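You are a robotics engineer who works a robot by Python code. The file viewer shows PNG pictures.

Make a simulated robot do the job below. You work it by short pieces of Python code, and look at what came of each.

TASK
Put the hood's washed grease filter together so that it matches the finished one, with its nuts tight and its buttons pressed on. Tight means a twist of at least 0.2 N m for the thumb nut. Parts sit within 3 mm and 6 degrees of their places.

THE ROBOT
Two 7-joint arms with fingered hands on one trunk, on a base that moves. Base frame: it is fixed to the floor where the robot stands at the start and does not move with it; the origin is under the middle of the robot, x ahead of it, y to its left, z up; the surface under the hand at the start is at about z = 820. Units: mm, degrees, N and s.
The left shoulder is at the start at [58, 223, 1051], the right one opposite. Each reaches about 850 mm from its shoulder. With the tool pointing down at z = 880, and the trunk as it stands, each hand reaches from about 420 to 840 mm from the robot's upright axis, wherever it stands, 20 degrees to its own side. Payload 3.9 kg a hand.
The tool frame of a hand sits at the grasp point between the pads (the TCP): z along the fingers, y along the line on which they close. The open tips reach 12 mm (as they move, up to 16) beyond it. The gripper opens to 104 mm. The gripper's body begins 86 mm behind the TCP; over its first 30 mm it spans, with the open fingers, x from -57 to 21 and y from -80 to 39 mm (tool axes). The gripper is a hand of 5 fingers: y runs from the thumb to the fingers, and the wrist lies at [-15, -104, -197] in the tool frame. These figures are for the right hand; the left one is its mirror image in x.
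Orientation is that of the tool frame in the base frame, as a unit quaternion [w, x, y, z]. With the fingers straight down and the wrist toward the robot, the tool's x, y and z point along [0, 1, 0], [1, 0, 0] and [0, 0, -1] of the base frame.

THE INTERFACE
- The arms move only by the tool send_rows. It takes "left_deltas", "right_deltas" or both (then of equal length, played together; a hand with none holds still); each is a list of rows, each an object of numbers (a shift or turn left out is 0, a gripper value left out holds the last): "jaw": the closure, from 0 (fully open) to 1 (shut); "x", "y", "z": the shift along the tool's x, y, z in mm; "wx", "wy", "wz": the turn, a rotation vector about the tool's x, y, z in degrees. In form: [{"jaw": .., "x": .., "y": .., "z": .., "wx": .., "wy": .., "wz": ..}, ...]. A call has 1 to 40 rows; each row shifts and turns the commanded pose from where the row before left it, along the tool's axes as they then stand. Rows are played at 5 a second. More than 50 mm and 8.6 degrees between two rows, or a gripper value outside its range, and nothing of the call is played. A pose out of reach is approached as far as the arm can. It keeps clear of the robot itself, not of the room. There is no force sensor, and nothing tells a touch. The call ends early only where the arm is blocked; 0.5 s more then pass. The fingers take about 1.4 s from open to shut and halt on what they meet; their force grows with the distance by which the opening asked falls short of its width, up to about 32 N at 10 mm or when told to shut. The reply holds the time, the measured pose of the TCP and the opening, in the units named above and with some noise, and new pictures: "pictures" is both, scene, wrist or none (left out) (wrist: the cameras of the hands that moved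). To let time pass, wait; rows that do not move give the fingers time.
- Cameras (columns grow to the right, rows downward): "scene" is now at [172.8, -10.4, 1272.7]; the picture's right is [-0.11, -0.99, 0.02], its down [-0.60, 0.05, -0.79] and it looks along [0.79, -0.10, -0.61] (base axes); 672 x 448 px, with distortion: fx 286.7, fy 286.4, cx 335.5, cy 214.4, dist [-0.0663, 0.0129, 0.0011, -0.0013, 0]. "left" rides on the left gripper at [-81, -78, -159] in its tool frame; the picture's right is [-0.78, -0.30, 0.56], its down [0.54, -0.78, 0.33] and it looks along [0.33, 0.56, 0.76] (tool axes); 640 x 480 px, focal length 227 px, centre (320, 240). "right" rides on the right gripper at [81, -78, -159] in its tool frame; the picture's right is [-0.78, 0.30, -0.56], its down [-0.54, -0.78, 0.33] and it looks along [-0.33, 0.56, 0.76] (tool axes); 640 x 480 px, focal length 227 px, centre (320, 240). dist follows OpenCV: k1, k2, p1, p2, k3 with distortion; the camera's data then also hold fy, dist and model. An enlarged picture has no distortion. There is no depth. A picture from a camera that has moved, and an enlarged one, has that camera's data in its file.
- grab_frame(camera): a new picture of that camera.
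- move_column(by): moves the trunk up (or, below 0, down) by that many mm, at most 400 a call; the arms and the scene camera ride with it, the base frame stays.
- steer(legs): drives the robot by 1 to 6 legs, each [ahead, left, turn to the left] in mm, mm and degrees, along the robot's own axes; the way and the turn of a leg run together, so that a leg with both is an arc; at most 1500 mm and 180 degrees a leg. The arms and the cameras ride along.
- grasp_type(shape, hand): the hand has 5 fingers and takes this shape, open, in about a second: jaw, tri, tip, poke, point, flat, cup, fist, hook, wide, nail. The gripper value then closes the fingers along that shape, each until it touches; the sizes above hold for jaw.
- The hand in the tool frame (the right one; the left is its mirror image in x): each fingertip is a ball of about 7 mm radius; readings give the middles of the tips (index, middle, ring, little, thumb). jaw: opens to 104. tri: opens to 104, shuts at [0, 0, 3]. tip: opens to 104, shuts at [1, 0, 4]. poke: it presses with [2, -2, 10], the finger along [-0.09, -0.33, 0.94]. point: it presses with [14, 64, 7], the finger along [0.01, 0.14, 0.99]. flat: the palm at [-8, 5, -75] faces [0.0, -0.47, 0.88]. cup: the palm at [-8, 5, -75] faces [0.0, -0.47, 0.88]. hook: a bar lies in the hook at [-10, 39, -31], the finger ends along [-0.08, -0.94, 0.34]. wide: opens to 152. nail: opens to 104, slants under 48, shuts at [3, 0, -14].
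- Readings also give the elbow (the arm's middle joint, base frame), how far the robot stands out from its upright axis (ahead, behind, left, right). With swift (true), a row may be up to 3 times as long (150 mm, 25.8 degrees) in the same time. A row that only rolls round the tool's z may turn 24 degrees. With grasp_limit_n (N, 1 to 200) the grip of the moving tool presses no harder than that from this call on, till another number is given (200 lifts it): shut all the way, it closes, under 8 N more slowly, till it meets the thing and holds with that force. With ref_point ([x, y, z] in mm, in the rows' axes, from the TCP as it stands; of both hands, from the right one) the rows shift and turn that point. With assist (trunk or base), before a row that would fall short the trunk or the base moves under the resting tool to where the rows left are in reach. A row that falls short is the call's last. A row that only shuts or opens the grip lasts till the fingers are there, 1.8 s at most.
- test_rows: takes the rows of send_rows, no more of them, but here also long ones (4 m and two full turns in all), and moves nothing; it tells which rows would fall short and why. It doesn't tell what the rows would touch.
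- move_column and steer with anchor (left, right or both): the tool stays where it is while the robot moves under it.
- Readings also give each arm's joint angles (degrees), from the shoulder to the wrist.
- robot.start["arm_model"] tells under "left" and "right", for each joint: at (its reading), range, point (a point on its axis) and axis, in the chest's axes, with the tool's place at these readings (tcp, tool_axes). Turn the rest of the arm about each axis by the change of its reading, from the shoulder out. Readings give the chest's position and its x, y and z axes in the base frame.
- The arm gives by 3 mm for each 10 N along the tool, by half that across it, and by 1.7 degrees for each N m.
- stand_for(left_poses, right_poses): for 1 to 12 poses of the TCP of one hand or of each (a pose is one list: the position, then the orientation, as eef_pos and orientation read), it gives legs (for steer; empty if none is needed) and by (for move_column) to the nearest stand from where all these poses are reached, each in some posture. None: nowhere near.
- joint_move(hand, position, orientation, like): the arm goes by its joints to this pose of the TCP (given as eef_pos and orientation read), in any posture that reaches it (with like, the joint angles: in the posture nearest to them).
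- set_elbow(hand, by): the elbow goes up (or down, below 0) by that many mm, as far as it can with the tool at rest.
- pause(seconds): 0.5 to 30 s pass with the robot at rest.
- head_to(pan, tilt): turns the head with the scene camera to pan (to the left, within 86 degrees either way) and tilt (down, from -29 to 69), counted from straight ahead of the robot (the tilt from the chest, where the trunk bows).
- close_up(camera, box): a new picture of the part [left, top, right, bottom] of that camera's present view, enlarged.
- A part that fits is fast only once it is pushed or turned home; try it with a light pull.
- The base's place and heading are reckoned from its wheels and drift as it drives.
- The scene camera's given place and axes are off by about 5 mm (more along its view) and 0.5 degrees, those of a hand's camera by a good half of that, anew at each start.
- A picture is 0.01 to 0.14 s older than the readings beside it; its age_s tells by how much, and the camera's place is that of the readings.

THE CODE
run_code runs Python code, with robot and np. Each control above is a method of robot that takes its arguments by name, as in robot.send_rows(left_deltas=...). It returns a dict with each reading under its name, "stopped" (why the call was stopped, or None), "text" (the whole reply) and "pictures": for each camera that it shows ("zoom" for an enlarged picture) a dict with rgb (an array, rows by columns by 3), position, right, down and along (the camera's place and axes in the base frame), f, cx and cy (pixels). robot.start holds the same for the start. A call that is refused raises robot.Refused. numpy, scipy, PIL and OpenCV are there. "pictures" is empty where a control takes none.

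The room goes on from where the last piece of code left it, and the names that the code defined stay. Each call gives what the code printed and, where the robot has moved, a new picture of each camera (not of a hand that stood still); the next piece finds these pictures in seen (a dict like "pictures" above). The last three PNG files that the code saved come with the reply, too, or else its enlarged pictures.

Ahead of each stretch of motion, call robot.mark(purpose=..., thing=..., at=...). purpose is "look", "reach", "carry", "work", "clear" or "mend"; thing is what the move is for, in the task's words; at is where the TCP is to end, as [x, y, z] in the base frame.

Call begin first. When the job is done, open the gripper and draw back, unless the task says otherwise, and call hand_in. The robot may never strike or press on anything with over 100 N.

Request:
begin()

```text
The code runs in /workdir/runs/start0.
t: 0.0
left_eef_pos: [435.0, 192.4, 1122.3]
left_orientation: [0.001, 0.707, 0.707, -0.001]
left_finger_gap: 103.9
left_shape: jaw
left_fingertips: [[-6.6, 58.4, 2.1], [10.7, 59.3, 4.5], [28.2, 60.3, -0.2], [43.5, 56.6, -19.5], [-0.3, -58.8, 2.1]]
left_joint angles: [115.9, 44.4, -53.4, 112.9, 84.0, -115.3, 62.4]
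left_elbow: [290.2, 443.0, 1129.6]
right_eef_pos: [511.9, -145.8, 1120.6]
right_orientation: [0.0, 0.707, 0.707, -0.001]
right_finger_gap: 103.7
right_shape: jaw
right_fingertips: [[6.1, 57.9, 3.3], [-10.8, 58.5, 4.1], [-27.5, 59.2, 0.3], [-42.6, 56.7, -19.1], [0.2, -59.1, 2.6]]
right_joint angles: [111.6, 31.8, -54.0, 98.3, -109.4, 113.7, -124.3]
right_elbow: [337.5, -382.3, 1122.6]
trunk travel left (down, up): [-175.0, 216.0]
robot x, y, heading: [-1.1, 3.4, -0.1]
stands out: [588.0, 423.0, 518.0, 460.0]
chest position: [20.7, 0.3, 1056.6]
chest axes: [[0.9857, -0.0001, -0.1685], [0.0, 1.0, -0.0003], [0.1685, 0.0003, 0.9857]]
head pan, tilt: [-6.5, 27.7]
at 0 s; pictures: scene, right, left
```

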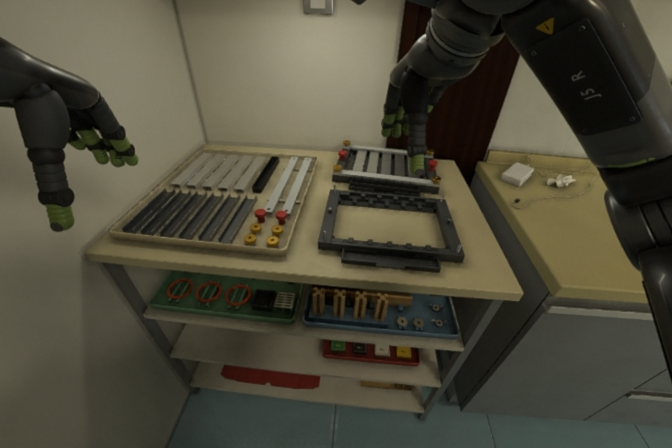

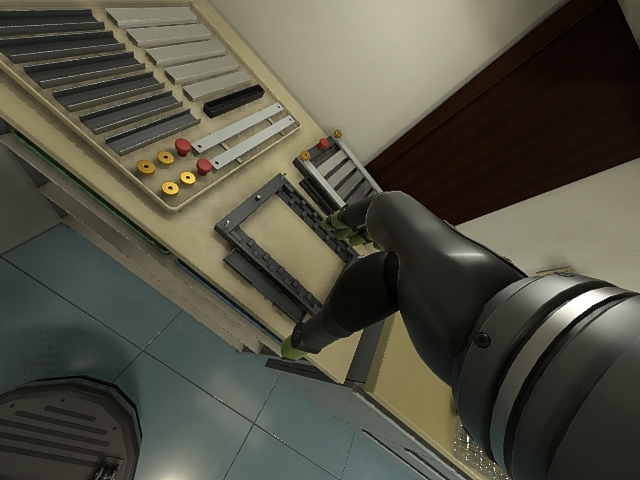

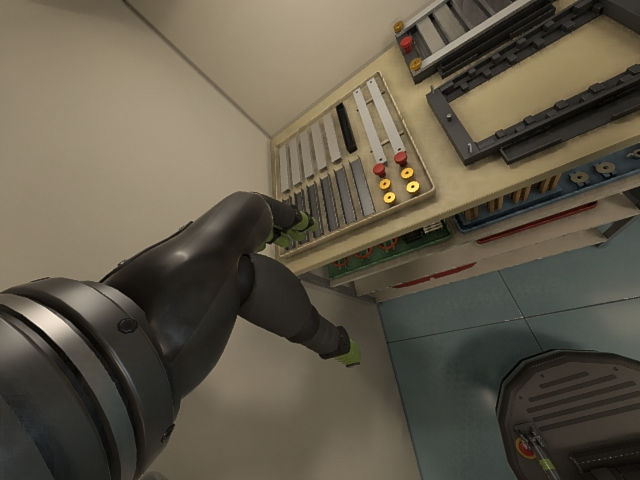

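```python
import numpy as np, cv2, os
from PIL import Image
print(robot.start.keys())
print({k:(v if k!='rgb' else v.shape) for k,v in robot.start['pictures']['scene'].items()})
print(robot.start['arm_model'])
Z={}
Z['a']=robot.close_up(camera='scene',box=[320,130,450,210])
Z['b']=robot.close_up(camera='scene',box=[310,175,475,285])
Z['c']=robot.close_up(camera='scene',box=[105,135,325,265])
print({k:(v if k!='rgb' else v.shape) for k,v in Z['a']['pictures']['zoom'].items()})
print(Z['a']['text'])
```

```text
dict_keys(['stopped', 'text', 't', 'left_eef_pos', 'left_orientation', 'left_finger_gap', 'left_shape', 'left_fingertips', 'left_joint angles', 'left_elbow', 'right_eef_pos', 'right_orientation', 'right_finger_gap', 'right_shape', 'right_fingertips', 'right_joint angles', 'right_elbow', 'trunk travel left (down, up)', 'robot x, y, heading', 'stands out', 'chest position', 'chest axes', 'head pan, tilt', 'pictures', 'arm_model'])
{'position': array([ 172.8,  -10.4, 1272.7]), 'right': array([-0.1117, -0.9935,  0.0194]), 'down': array([-0.605 ,  0.0525, -0.7945]), 'along': array([ 0.7883, -0.1005, -0.607 ]), 'f': 286.7, 'cx': 335.5, 'cy': 214.4, 'fy': 286.4, 'dist': array([-0.0663,  0.0129,  0.0011, -0.0013,  0.    ]), 'model': 'radial', 'age_s': 0.032, 'rgb': (448, 672, 3)}
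{'left': {'at': [115.86, 44.37, -53.42, 112.88, 84.03, -115.26, 62.44], 'range': [[-66.0, 170.0], [-23.0, 147.0], [-147.0, 147.0], [2.0, 144.0], [-164.0, 164.0], [-115.0, 115.0], [-172.0, 172.0]], 'point': [[37.8, 153.2, 0.4], [37.8, 222.7, 0.4], [100.9, 291.5, 31.2], [253.1, 440.3, 118.7], [264.4, 371.2, 188.4], [259.2, 206.5, 311.5], [299.3, 206.5, 273.8]], 'axis': [[0.0001, -1.0, -0.0003], [-0.4381, -0.0003, 0.8989], [-0.6425, -0.6993, -0.3133], [0.7265, -0.4258, -0.5394], [0.0253, 0.8009, -0.5982], [-0.6074, -0.463, -0.6455], [-0.7288, 0.0016, 0.6847]], 'slides': [False, False, False, False, False, False, False], 'tcp': [395.7, 191.2, 134.9], 'tool_axes': [[0.0009, 1.0, -0.0014], [0.9854, -0.0007, 0.17], [0.17, -0.0015, -0.9854]]}, 'right': {'at': [111.6, 31.78, -53.96, 98.31, -109.41, 113.65, -124.34], 'range': [[-66.0, 170.0], [-23.0, 147.0], [-147.0, 147.0], [2.0, 144.0], [-164.0, 164.0], [-115.0, 115.0], [-172.0, 172.0]], 'point': [[37.8, -153.9, 0.3], [37.8, -223.4, 0.3], [115.4, -275.1, 31.2], [300.1, -382.2, 117.4], [322.2, -317.4, 188.7], [334.9, -161.9, 322.6], [375.0, -161.9, 284.9]], 'axis': [[0.0001, -1.0, -0.0003], [0.37, 0.0003, -0.929], [0.7898, -0.5267, 0.3144], [-0.587, -0.5003, 0.6365], [0.0619, 0.7561, 0.6515], [-0.5662, 0.5641, -0.601], [0.7281, 0.0005, -0.6855]], 'slides': [False, False, False, False, False, False, False], 'tcp': [471.2, -146.8, 145.9], 'tool_axes': [[-0.0004, 1.0, 0.0003], [0.9856, 0.0003, 0.1689], [0.1689, 0.0004, -0.9856]]}}
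{'position': array([ 172.8,  -10.4, 1272.7]), 'right': array([-0.1117, -0.9935,  0.0194]), 'down': array([-0.605 ,  0.0525, -0.7945]), 'along': array([ 0.7883, -0.1005, -0.607 ]), 'f': 1456.6, 'cx': 79.0, 'cy': 453.9, 'age_s': 0.032, 'rgb': (448, 672, 3)}
5.08 times; it has an f, cx and cy of its own
at 0 s; pictures: 002_zoom.png, 003_zoom.png, 004_zoom.png
```

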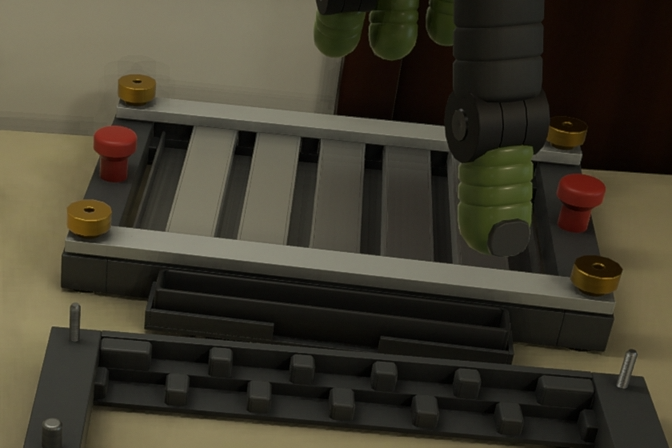

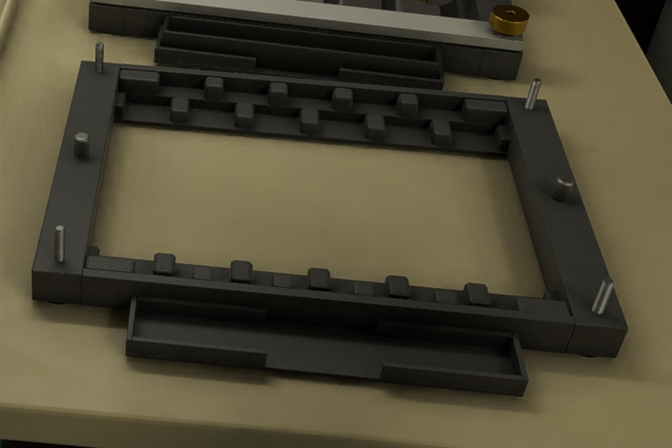

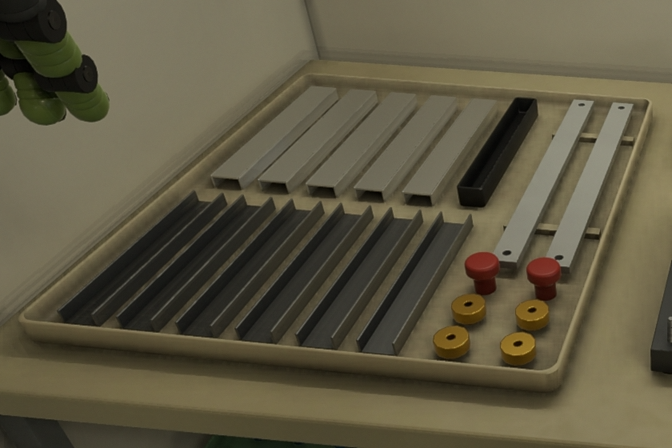

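```python
Z['d']=robot.close_up(camera='left',box=[385,0,565,120])
Z['e']=robot.close_up(camera='left',box=[415,20,640,190])
Z['f']=robot.close_up(camera='right',box=[275,115,395,215])
```

```text
at 0 s; pictures: 005_zoom.png, 006_zoom.png, 007_zoom.png
```

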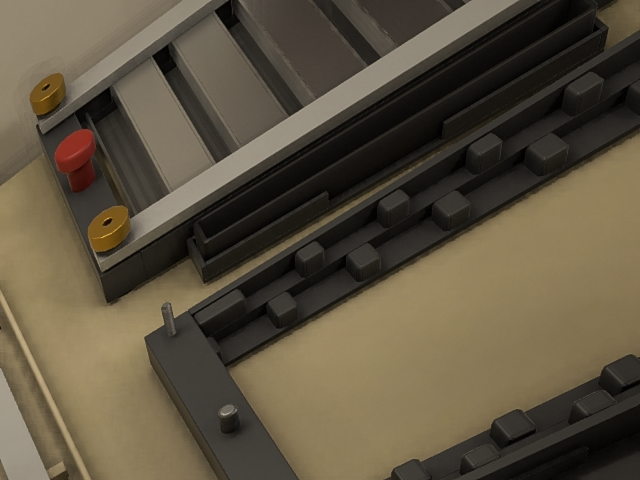

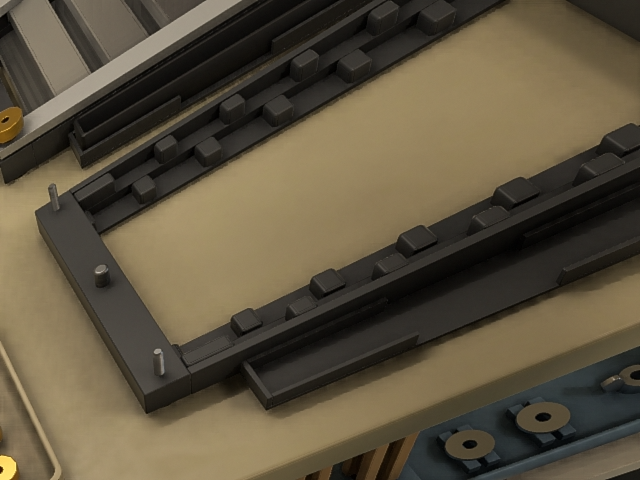

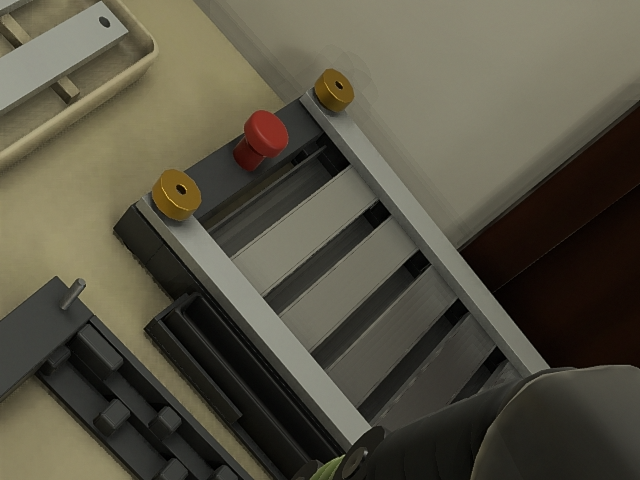

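```python
Z['g']=robot.close_up(camera='right',box=[0,0,200,160])
Z['h']=robot.close_up(camera='right',box=[120,70,320,220])
Z['i']=robot.close_up(camera='right',box=[200,165,380,325])
```

```text
at 0 s; pictures: 008_zoom.png, 009_zoom.png, 010_zoom.png
```

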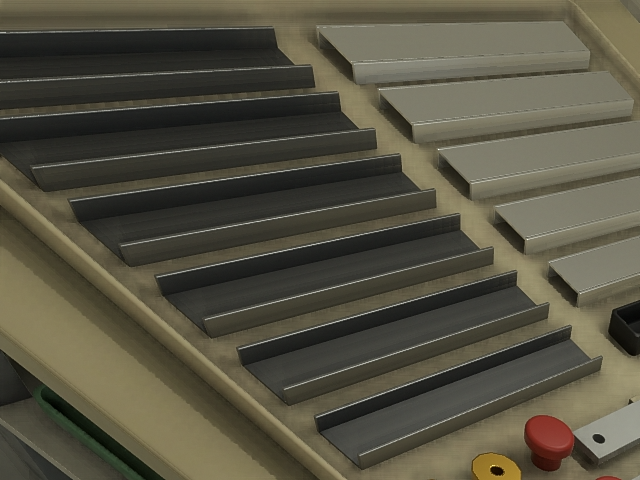

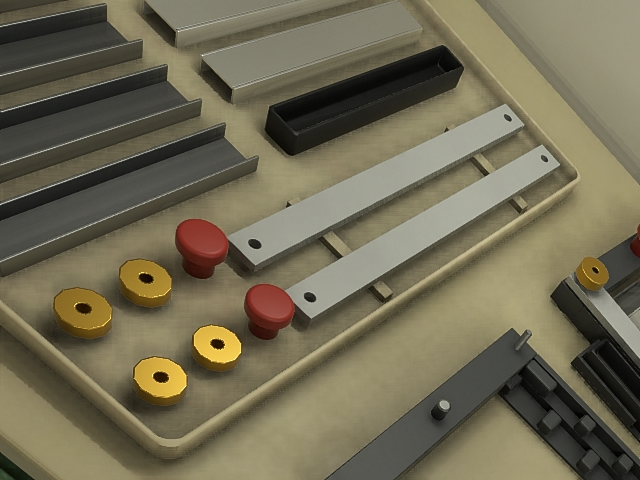

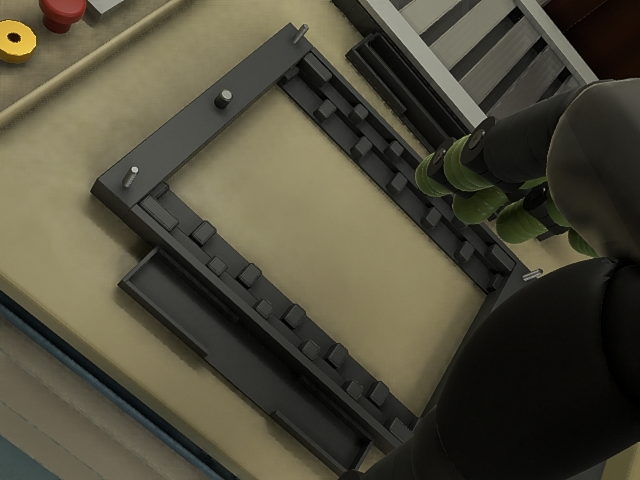

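```python
from scipy.spatial.transform import Rotation as Rot
def cam_of(p): return p
def proj(p,X):
    X=np.asarray(X,float); d=X-np.asarray(p['position'])
    x=d@np.asarray(p['right']); y=d@np.asarray(p['down']); z=d@np.asarray(p['along'])
    a=x/z;b=y/z
    if p.get('dist') is not None:
        k1,k2,p1,p2,k3=p['dist']; r2=a*a+b*b; s=1+k1*r2+k2*r2**2+k3*r2**3
        a,b=a*s+2*p1*a*b+p2*(r2+2*a*a), b*s+p1*(r2+2*b*b)+2*p2*a*b
    return np.stack([p['f']*a+p['cx'],p.get('fy',p['f'])*b+p['cy']],-1)
def ray(p,uv):
    a=(uv[0]-p['cx'])/p['f']; b=(uv[1]-p['cy'])/p.get('fy',p['f'])
    if p.get('dist') is not None:
        K=np.eye(3); r=cv2.undistortPoints(np.array([[[a,b]]],float),K,np.array(p['dist'],float))[0,0]; a,b=r
    d=a*np.asarray(p['right'])+b*np.asarray(p['down'])+np.asarray(p['along'])
    return np.asarray(p['position'],float),d/np.linalg.norm(d)
def onz(p,uv,z):
    o,d=ray(p,uv); return o+d*(z-o[2])/d[2]
def tri(*obs):
    A=np.zeros((3,3));b=np.zeros(3)
    R=[ray(p,uv) for p,uv in obs]
    for o,d in R:
        M=np.eye(3)-np.outer(d,d);A+=M;b+=M@o
    X=np.linalg.solve(A,b)
    return X.round(1),[round(float(np.linalg.norm(np.cross(X-o,d))),1) for o,d in R]
def zp(r): return r['pictures']['zoom']
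for k in Z: Z[k]=zp(Z[k])
def ortho(p,z,x0,x1,y0,y1,s=2):
    # picture: up = +x, left = +y
    xs=np.arange(x1,x0,-1/s); ys=np.arange(y1,y0,-1/s)
    Y,X=np.meshgrid(ys,xs)
    P=np.stack([X,Y,np.full_like(X,z)],-1)
    uv=proj(p,P).astype(np.float32)
    return cv2.remap(p['rgb'],uv[...,0],uv[...,1],cv2.INTER_CUBIC)
def save(im,n): Image.fromarray(im).save(n)
# studs
print('stud FL top',tri((Z['b'],(99,45)),(Z['d'],(166,305)),(Z['f'],(81,282)),(Z['i'],(304,27))))
print('stud NL top',tri((Z['b'],(59,229)),(Z['e'],(158,352)),(Z['i'],(134,170))))
print('peg L top',tri((Z['b'],(81,137)),(Z['e'],(101,269)),(Z['i'],(226,95)),(Z['d'],(227,411))))
print('stud FR top',tri((Z['b'],(538,81)),(Z['i'],(540,272))))
print('corner NL top',tri((Z['b'],(33,270)),(Z['e'],(146,396)),(Z['i'],(91,190))))
print('corner FL top',tri((Z['b'],(82,62)),(Z['e'],(35,211)),(Z['i'],(290,23))))
print('nut',tri((Z['c'],(451,336)),(Z['h'],(83,308))))
print('nut',tri((Z['c'],(518,343)),(Z['h'],(161,377))))
print('nut',tri((Z['c'],(468,303)),(Z['h'],(146,278))))
print('nut',tri((Z['c'],(532,310)),(Z['h'],(218,343))))
print('hole',tri((Z['c'],(507,252)),(Z['h'],(255,243))))
print('hole',tri((Z['c'],(581,104)),(Z['h'],(508,118))))
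print('hole',tri((Z['c'],(621,107)),(Z['h'],(544,158))))
print('ref nut',tri((Z['a'],(89,210)),(Z['f'],(181,189)),(Z['d'],(107,221))))
print('ref nut',tri((Z['a'],(137,81)),(Z['f'],(339,85)),(Z['d'],(46,90))))
```

```text
stud FL top (array([835.3, -96.7, 866. ]), [7.4, 4.1, 2.3, 1.2])
stud NL top (array([643.6, -53.5, 868. ]), [6.7, 3.9, 3.1])
peg L top (array([735.9, -74.7, 862.8]), [7.5, 2.7, 2.8, 2.1])
stud FR top (array([ 780.3, -385.7,  854.4]), [3.7, 3.7])
corner NL top (array([628.1, -37.8, 851.8]), [6.0, 3.2, 4.4])
corner FL top (array([848.7, -85.9, 844.4]), [6.7, 4.1, 2.7])
nut (array([674.1, 117.3, 832.1]), [3.8, 3.8])
nut (array([663.2,  65.6, 830.7]), [3.9, 3.9])
nut (array([714.8, 108.9, 830.9]), [3.9, 3.9])
nut (array([705.3,  57.5, 828. ]), [3.6, 3.6])
hole (array([786.6,  83.4, 828.7]), [3.5, 3.5])
hole (array([1089. ,   19.5,  821.2]), [3.5, 3.5])
hole (array([1076.9,  -26.9,  822.1]), [3.1, 3.1])
ref nut (array([ 934. , -115.1,  871.2]), [6.6, 2.7, 4.0])
ref nut (array([1122.1, -170.3,  869.1]), [6.0, 3.0, 2.9])
at 0 s; pictures: none, as the robot has not moved
```

```python
import time
def hires(cam,box,S=5,base=None):
    """sharp mosaic of a box of the present view, as one pinhole picture"""
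    if base is None: base=robot.grab_frame(camera=cam)['pictures'][cam]
    H,W=base['rgb'].shape[:2]
    tw,th=W/S,H/S
    x0,y0,x1,y1=box
    out=dict(position=np.array(base['position']),right=np.array(base['right']),down=np.array(base['down']),along=np.array(base['along']),
             f=base['f']*S,cx=(base['cx']-x0)*S,cy=(base['cy']-y0)*S)
    OW,OH=int((x1-x0)*S),int((y1-y0)*S)
    acc=np.zeros((OH,OW,3),np.float32); wt=np.zeros((OH,OW),np.float32)
    nx=max(1,int(np.ceil((x1-x0-tw)/(tw*0.88)))+1); ny=max(1,int(np.ceil((y1-y0-th)/(th*0.88)))+1)
    poses=[]
    for xx in (np.linspace(x0,x1-tw,nx) if nx>1 else [(x0+x1-tw)/2]):
        for yy in (np.linspace(y0,y1-th,ny) if ny>1 else [(y0+y1-th)/2]):
            xx=min(max(xx,0),W-tw);yy=min(max(yy,0),H-th)
            z=zp(robot.close_up(camera=cam,box=[int(round(xx)),int(round(yy)),int(round(xx+tw)),int(round(yy+th))]))
            poses.append(np.r_[z['position'],z['right'],z['down'],z['along']])
            k=out['f']/z['f']
            M=np.array([[k,0,out['cx']-k*z['cx']],[0,k,out['cy']-k*z['cy']]])
            h,w=z['rgb'].shape[:2]
            wy=np.minimum(np.arange(h)+1,h-np.arange(h)).clip(0,30); wx=np.minimum(np.arange(w)+1,w-np.arange(w)).clip(0,30)
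            ww=np.outer(wy,wx).astype(np.float32)
            wm=cv2.warpAffine(ww,M,(OW,OH))
            acc+=cv2.warpAffine(z['rgb'].astype(np.float32),M,(OW,OH),flags=cv2.INTER_LINEAR,borderMode=cv2.BORDER_REPLICATE)*wm[...,None]; wt+=wm
    out['rgb']=(acc/np.maximum(wt,1e-6)[...,None]).clip(0,255).astype(np.uint8)
    P=np.mean(poses,0); out['pose_std']=np.std(poses,0)
    out['position']=P[:3]; U,_,Vt=np.linalg.svd(P[3:].reshape(3,3)); Rm=U@Vt
    out['right'],out['down'],out['along']=Rm
    out['cam']=cam
    return out
t=time.time()
H0s=hires('scene',[70,120,540,310],S=6)
H0r=hires('right',[0,0,400,340],S=5)
H0l=hires('left',[260,0,640,270],S=5)
print(time.time()-t,H0r['pose_std'],H0s['pose_std'])
def gam(im,g=0.7): return (255*(im/255.)**g).astype(np.uint8)
save(gam(ortho(H0s,825,500,1200,-480,500,1.3)),'o1.png')
save(gam(ortho(H0r,825,500,1200,-480,500,1.3)),'o2.png')
save(gam(ortho(H0l,825,500,1200,-480,500,1.3)),'o3.png')
```

```text
27.854348182678223 [1.13686838e-13 1.42108547e-14 0.00000000e+00 5.55111512e-17
 1.11022302e-16 0.00000000e+00 2.22044605e-16 0.00000000e+00
 0.00000000e+00 1.11022302e-16 0.00000000e+00 1.11022302e-16] [2.84217094e-14 1.77635684e-15 2.27373675e-13 2.77555756e-17
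 4.44089210e-16 6.93889390e-18 2.22044605e-16 0.00000000e+00
 1.11022302e-16 2.22044605e-16 1.38777878e-17 0.00000000e+00]
at 0 s; pictures: o1.png, o2.png, o3.png
```

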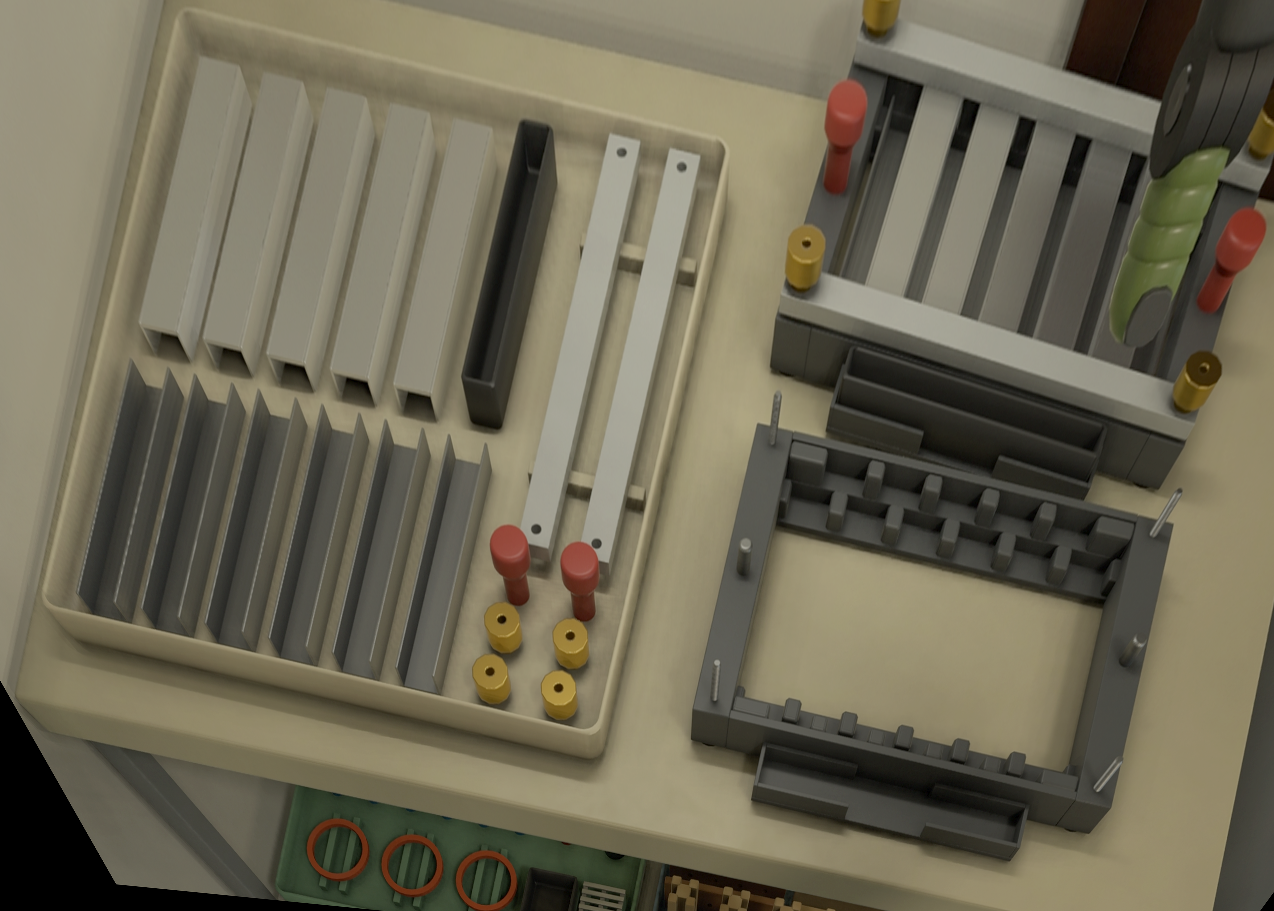

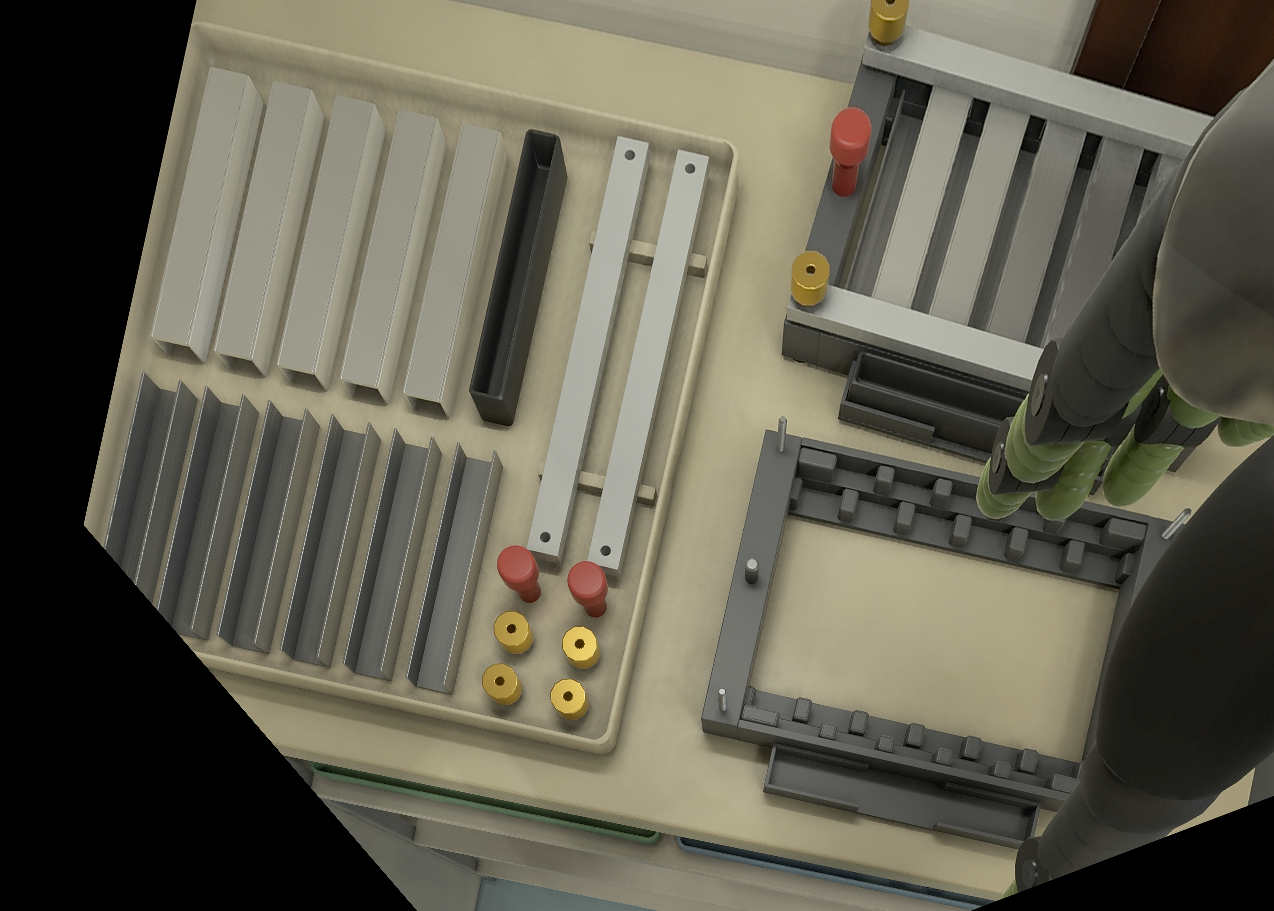

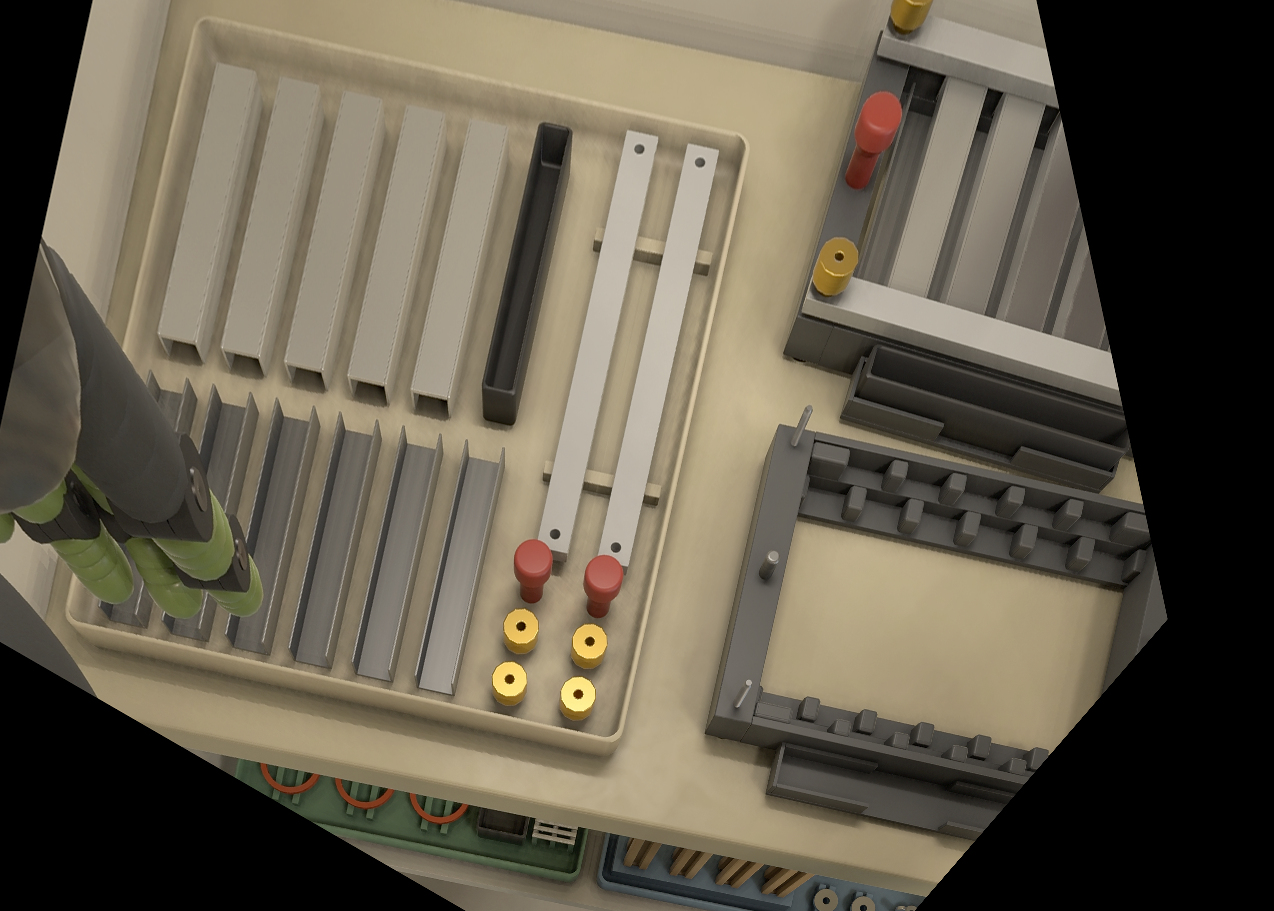

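```python
from PIL import ImageDraw
class View:
    """top-down view on plane z, centred at c, turned by ang (deg), up = ahead"""
    def __init__(s,p,z,c,w,h,sc,ang=0):
        s.p=p;s.z=z;s.c=np.array(c[:2],float);s.sc=sc;s.W=int(w*sc);s.H=int(h*sc)
        a=np.radians(ang); s.u=np.array([np.cos(a),np.sin(a)]); s.v=np.array([-np.sin(a),np.cos(a)])
        J,I=np.meshgrid(np.arange(s.W),np.arange(s.H))
        P=s.world(J,I)
        uv=proj(p,P).astype(np.float32)
        behind=((P-p['position'])@np.asarray(p['along']))<=1
        uv[behind]=-10
        s.im=cv2.remap(p['rgb'],uv[...,0],uv[...,1],cv2.INTER_CUBIC)
    def world(s,j,i):
        j=np.asarray(j,float);i=np.asarray(i,float)
        a=(s.H/2-i)/s.sc;b=(s.W/2-j)/s.sc
        return np.stack([s.c[0]+a*s.u[0]+b*s.v[0],s.c[1]+a*s.u[1]+b*s.v[1],np.full_like(a,s.z)],-1)
    def uv(s,j,i): return proj(s.p,s.world(j,i))
    def pix(s,X,p=None):
        p=p or s.p
        X=np.asarray(X,float); o=np.asarray(p['position']); d=X-o
        Q=o+d*((s.z-o[2])/d[...,2:3])
        e=Q[...,:2]-s.c
        return np.stack([s.W/2-(e@s.v)*s.sc,s.H/2-(e@s.u)*s.sc],-1)
    def show(s,n,g=0.65,segs=(),pts=(),col=(0,255,255)):
        im=gam(s.im,g).copy()
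        for A,B in segs:
            a,b=s.pix(np.array([A,B])); cv2.line(im,tuple((a*16).astype(int)),tuple((b*16).astype(int)),col,1,cv2.LINE_AA,4)
        for A in pts:
            a=s.pix(A); cv2.circle(im,tuple((a*16).astype(int)),40,(255,0,255),1,cv2.LINE_AA,4)
        if n: save(im,n)
        return im
V={}
for k,p in zip('srl',(H0s,H0r,H0l)):
    V[k]=View(p,840,(700,-215),370,300,3.6,-12); V[k].show(f'f_{k}.png',0.55)
```

```text
at 0 s; pictures: f_s.png, f_r.png, f_l.png
```

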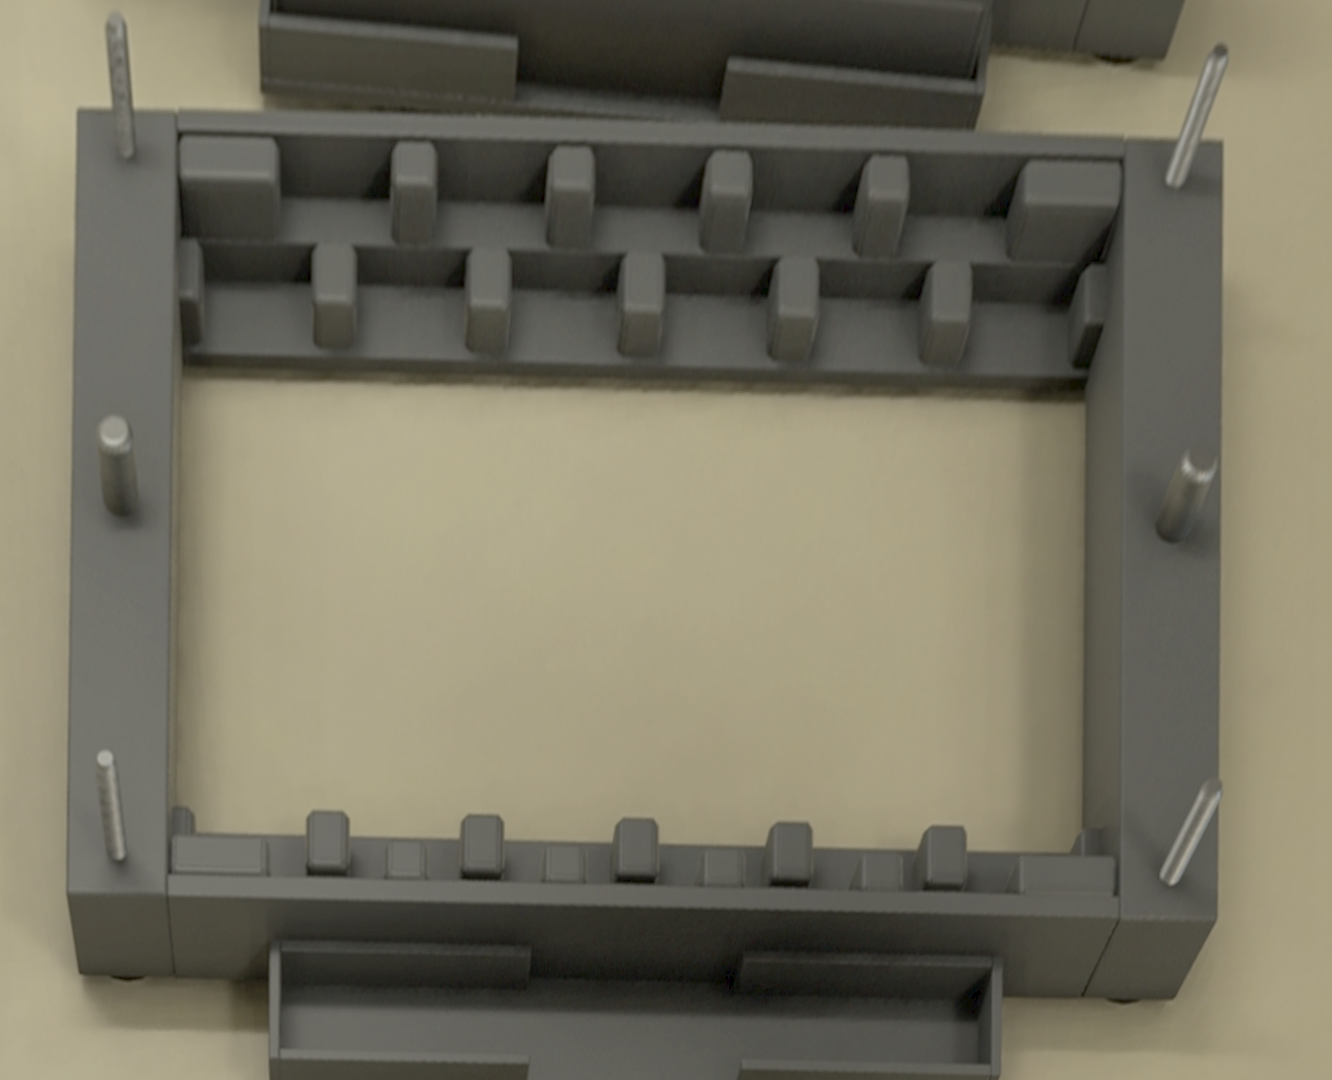

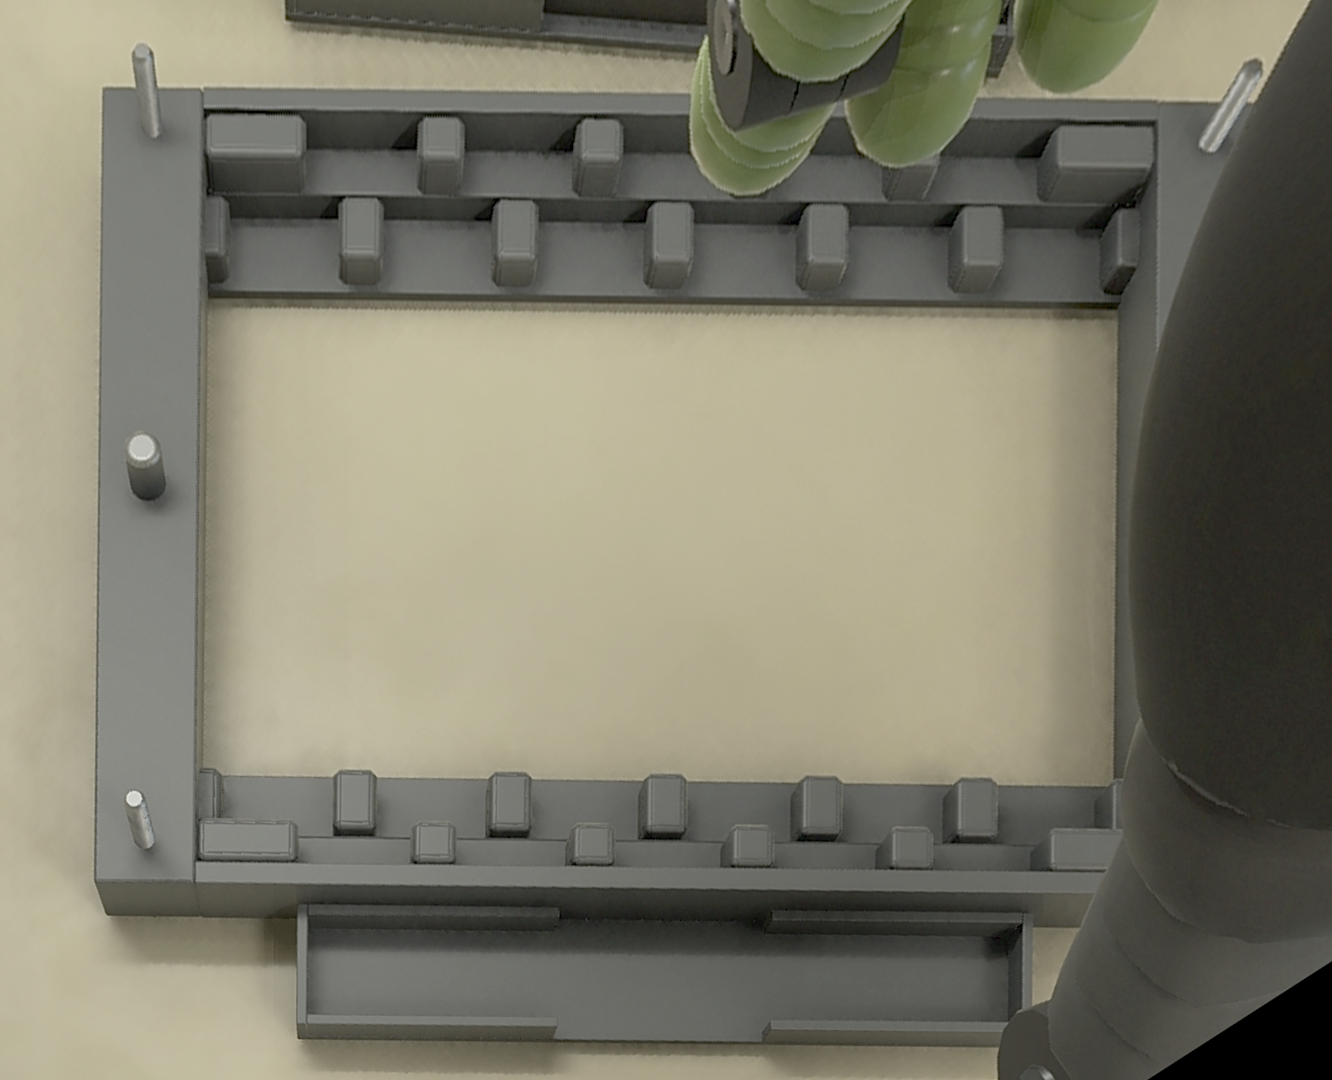

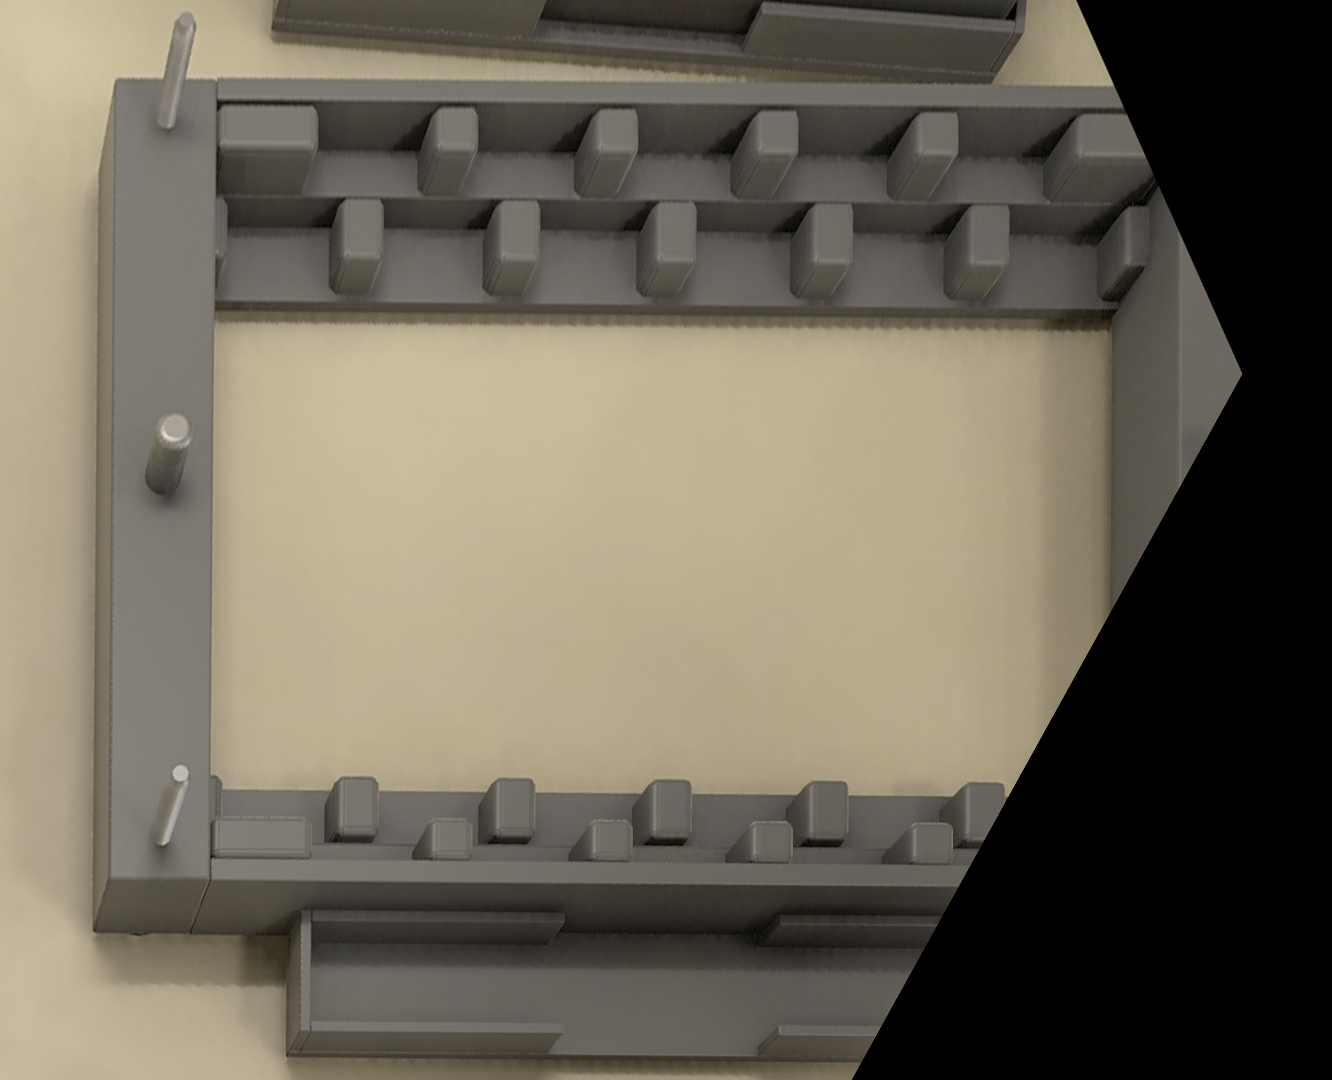

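```python
T={}
for k,p in zip('srl',(H0s,H0r,H0l)):
    T[k]=View(p,830,(905,185),470,520,2.6,-12); T[k].show(f't_{k}.png',0.65)
```

```text
at 0 s; pictures: t_s.png, t_r.png, t_l.png
```

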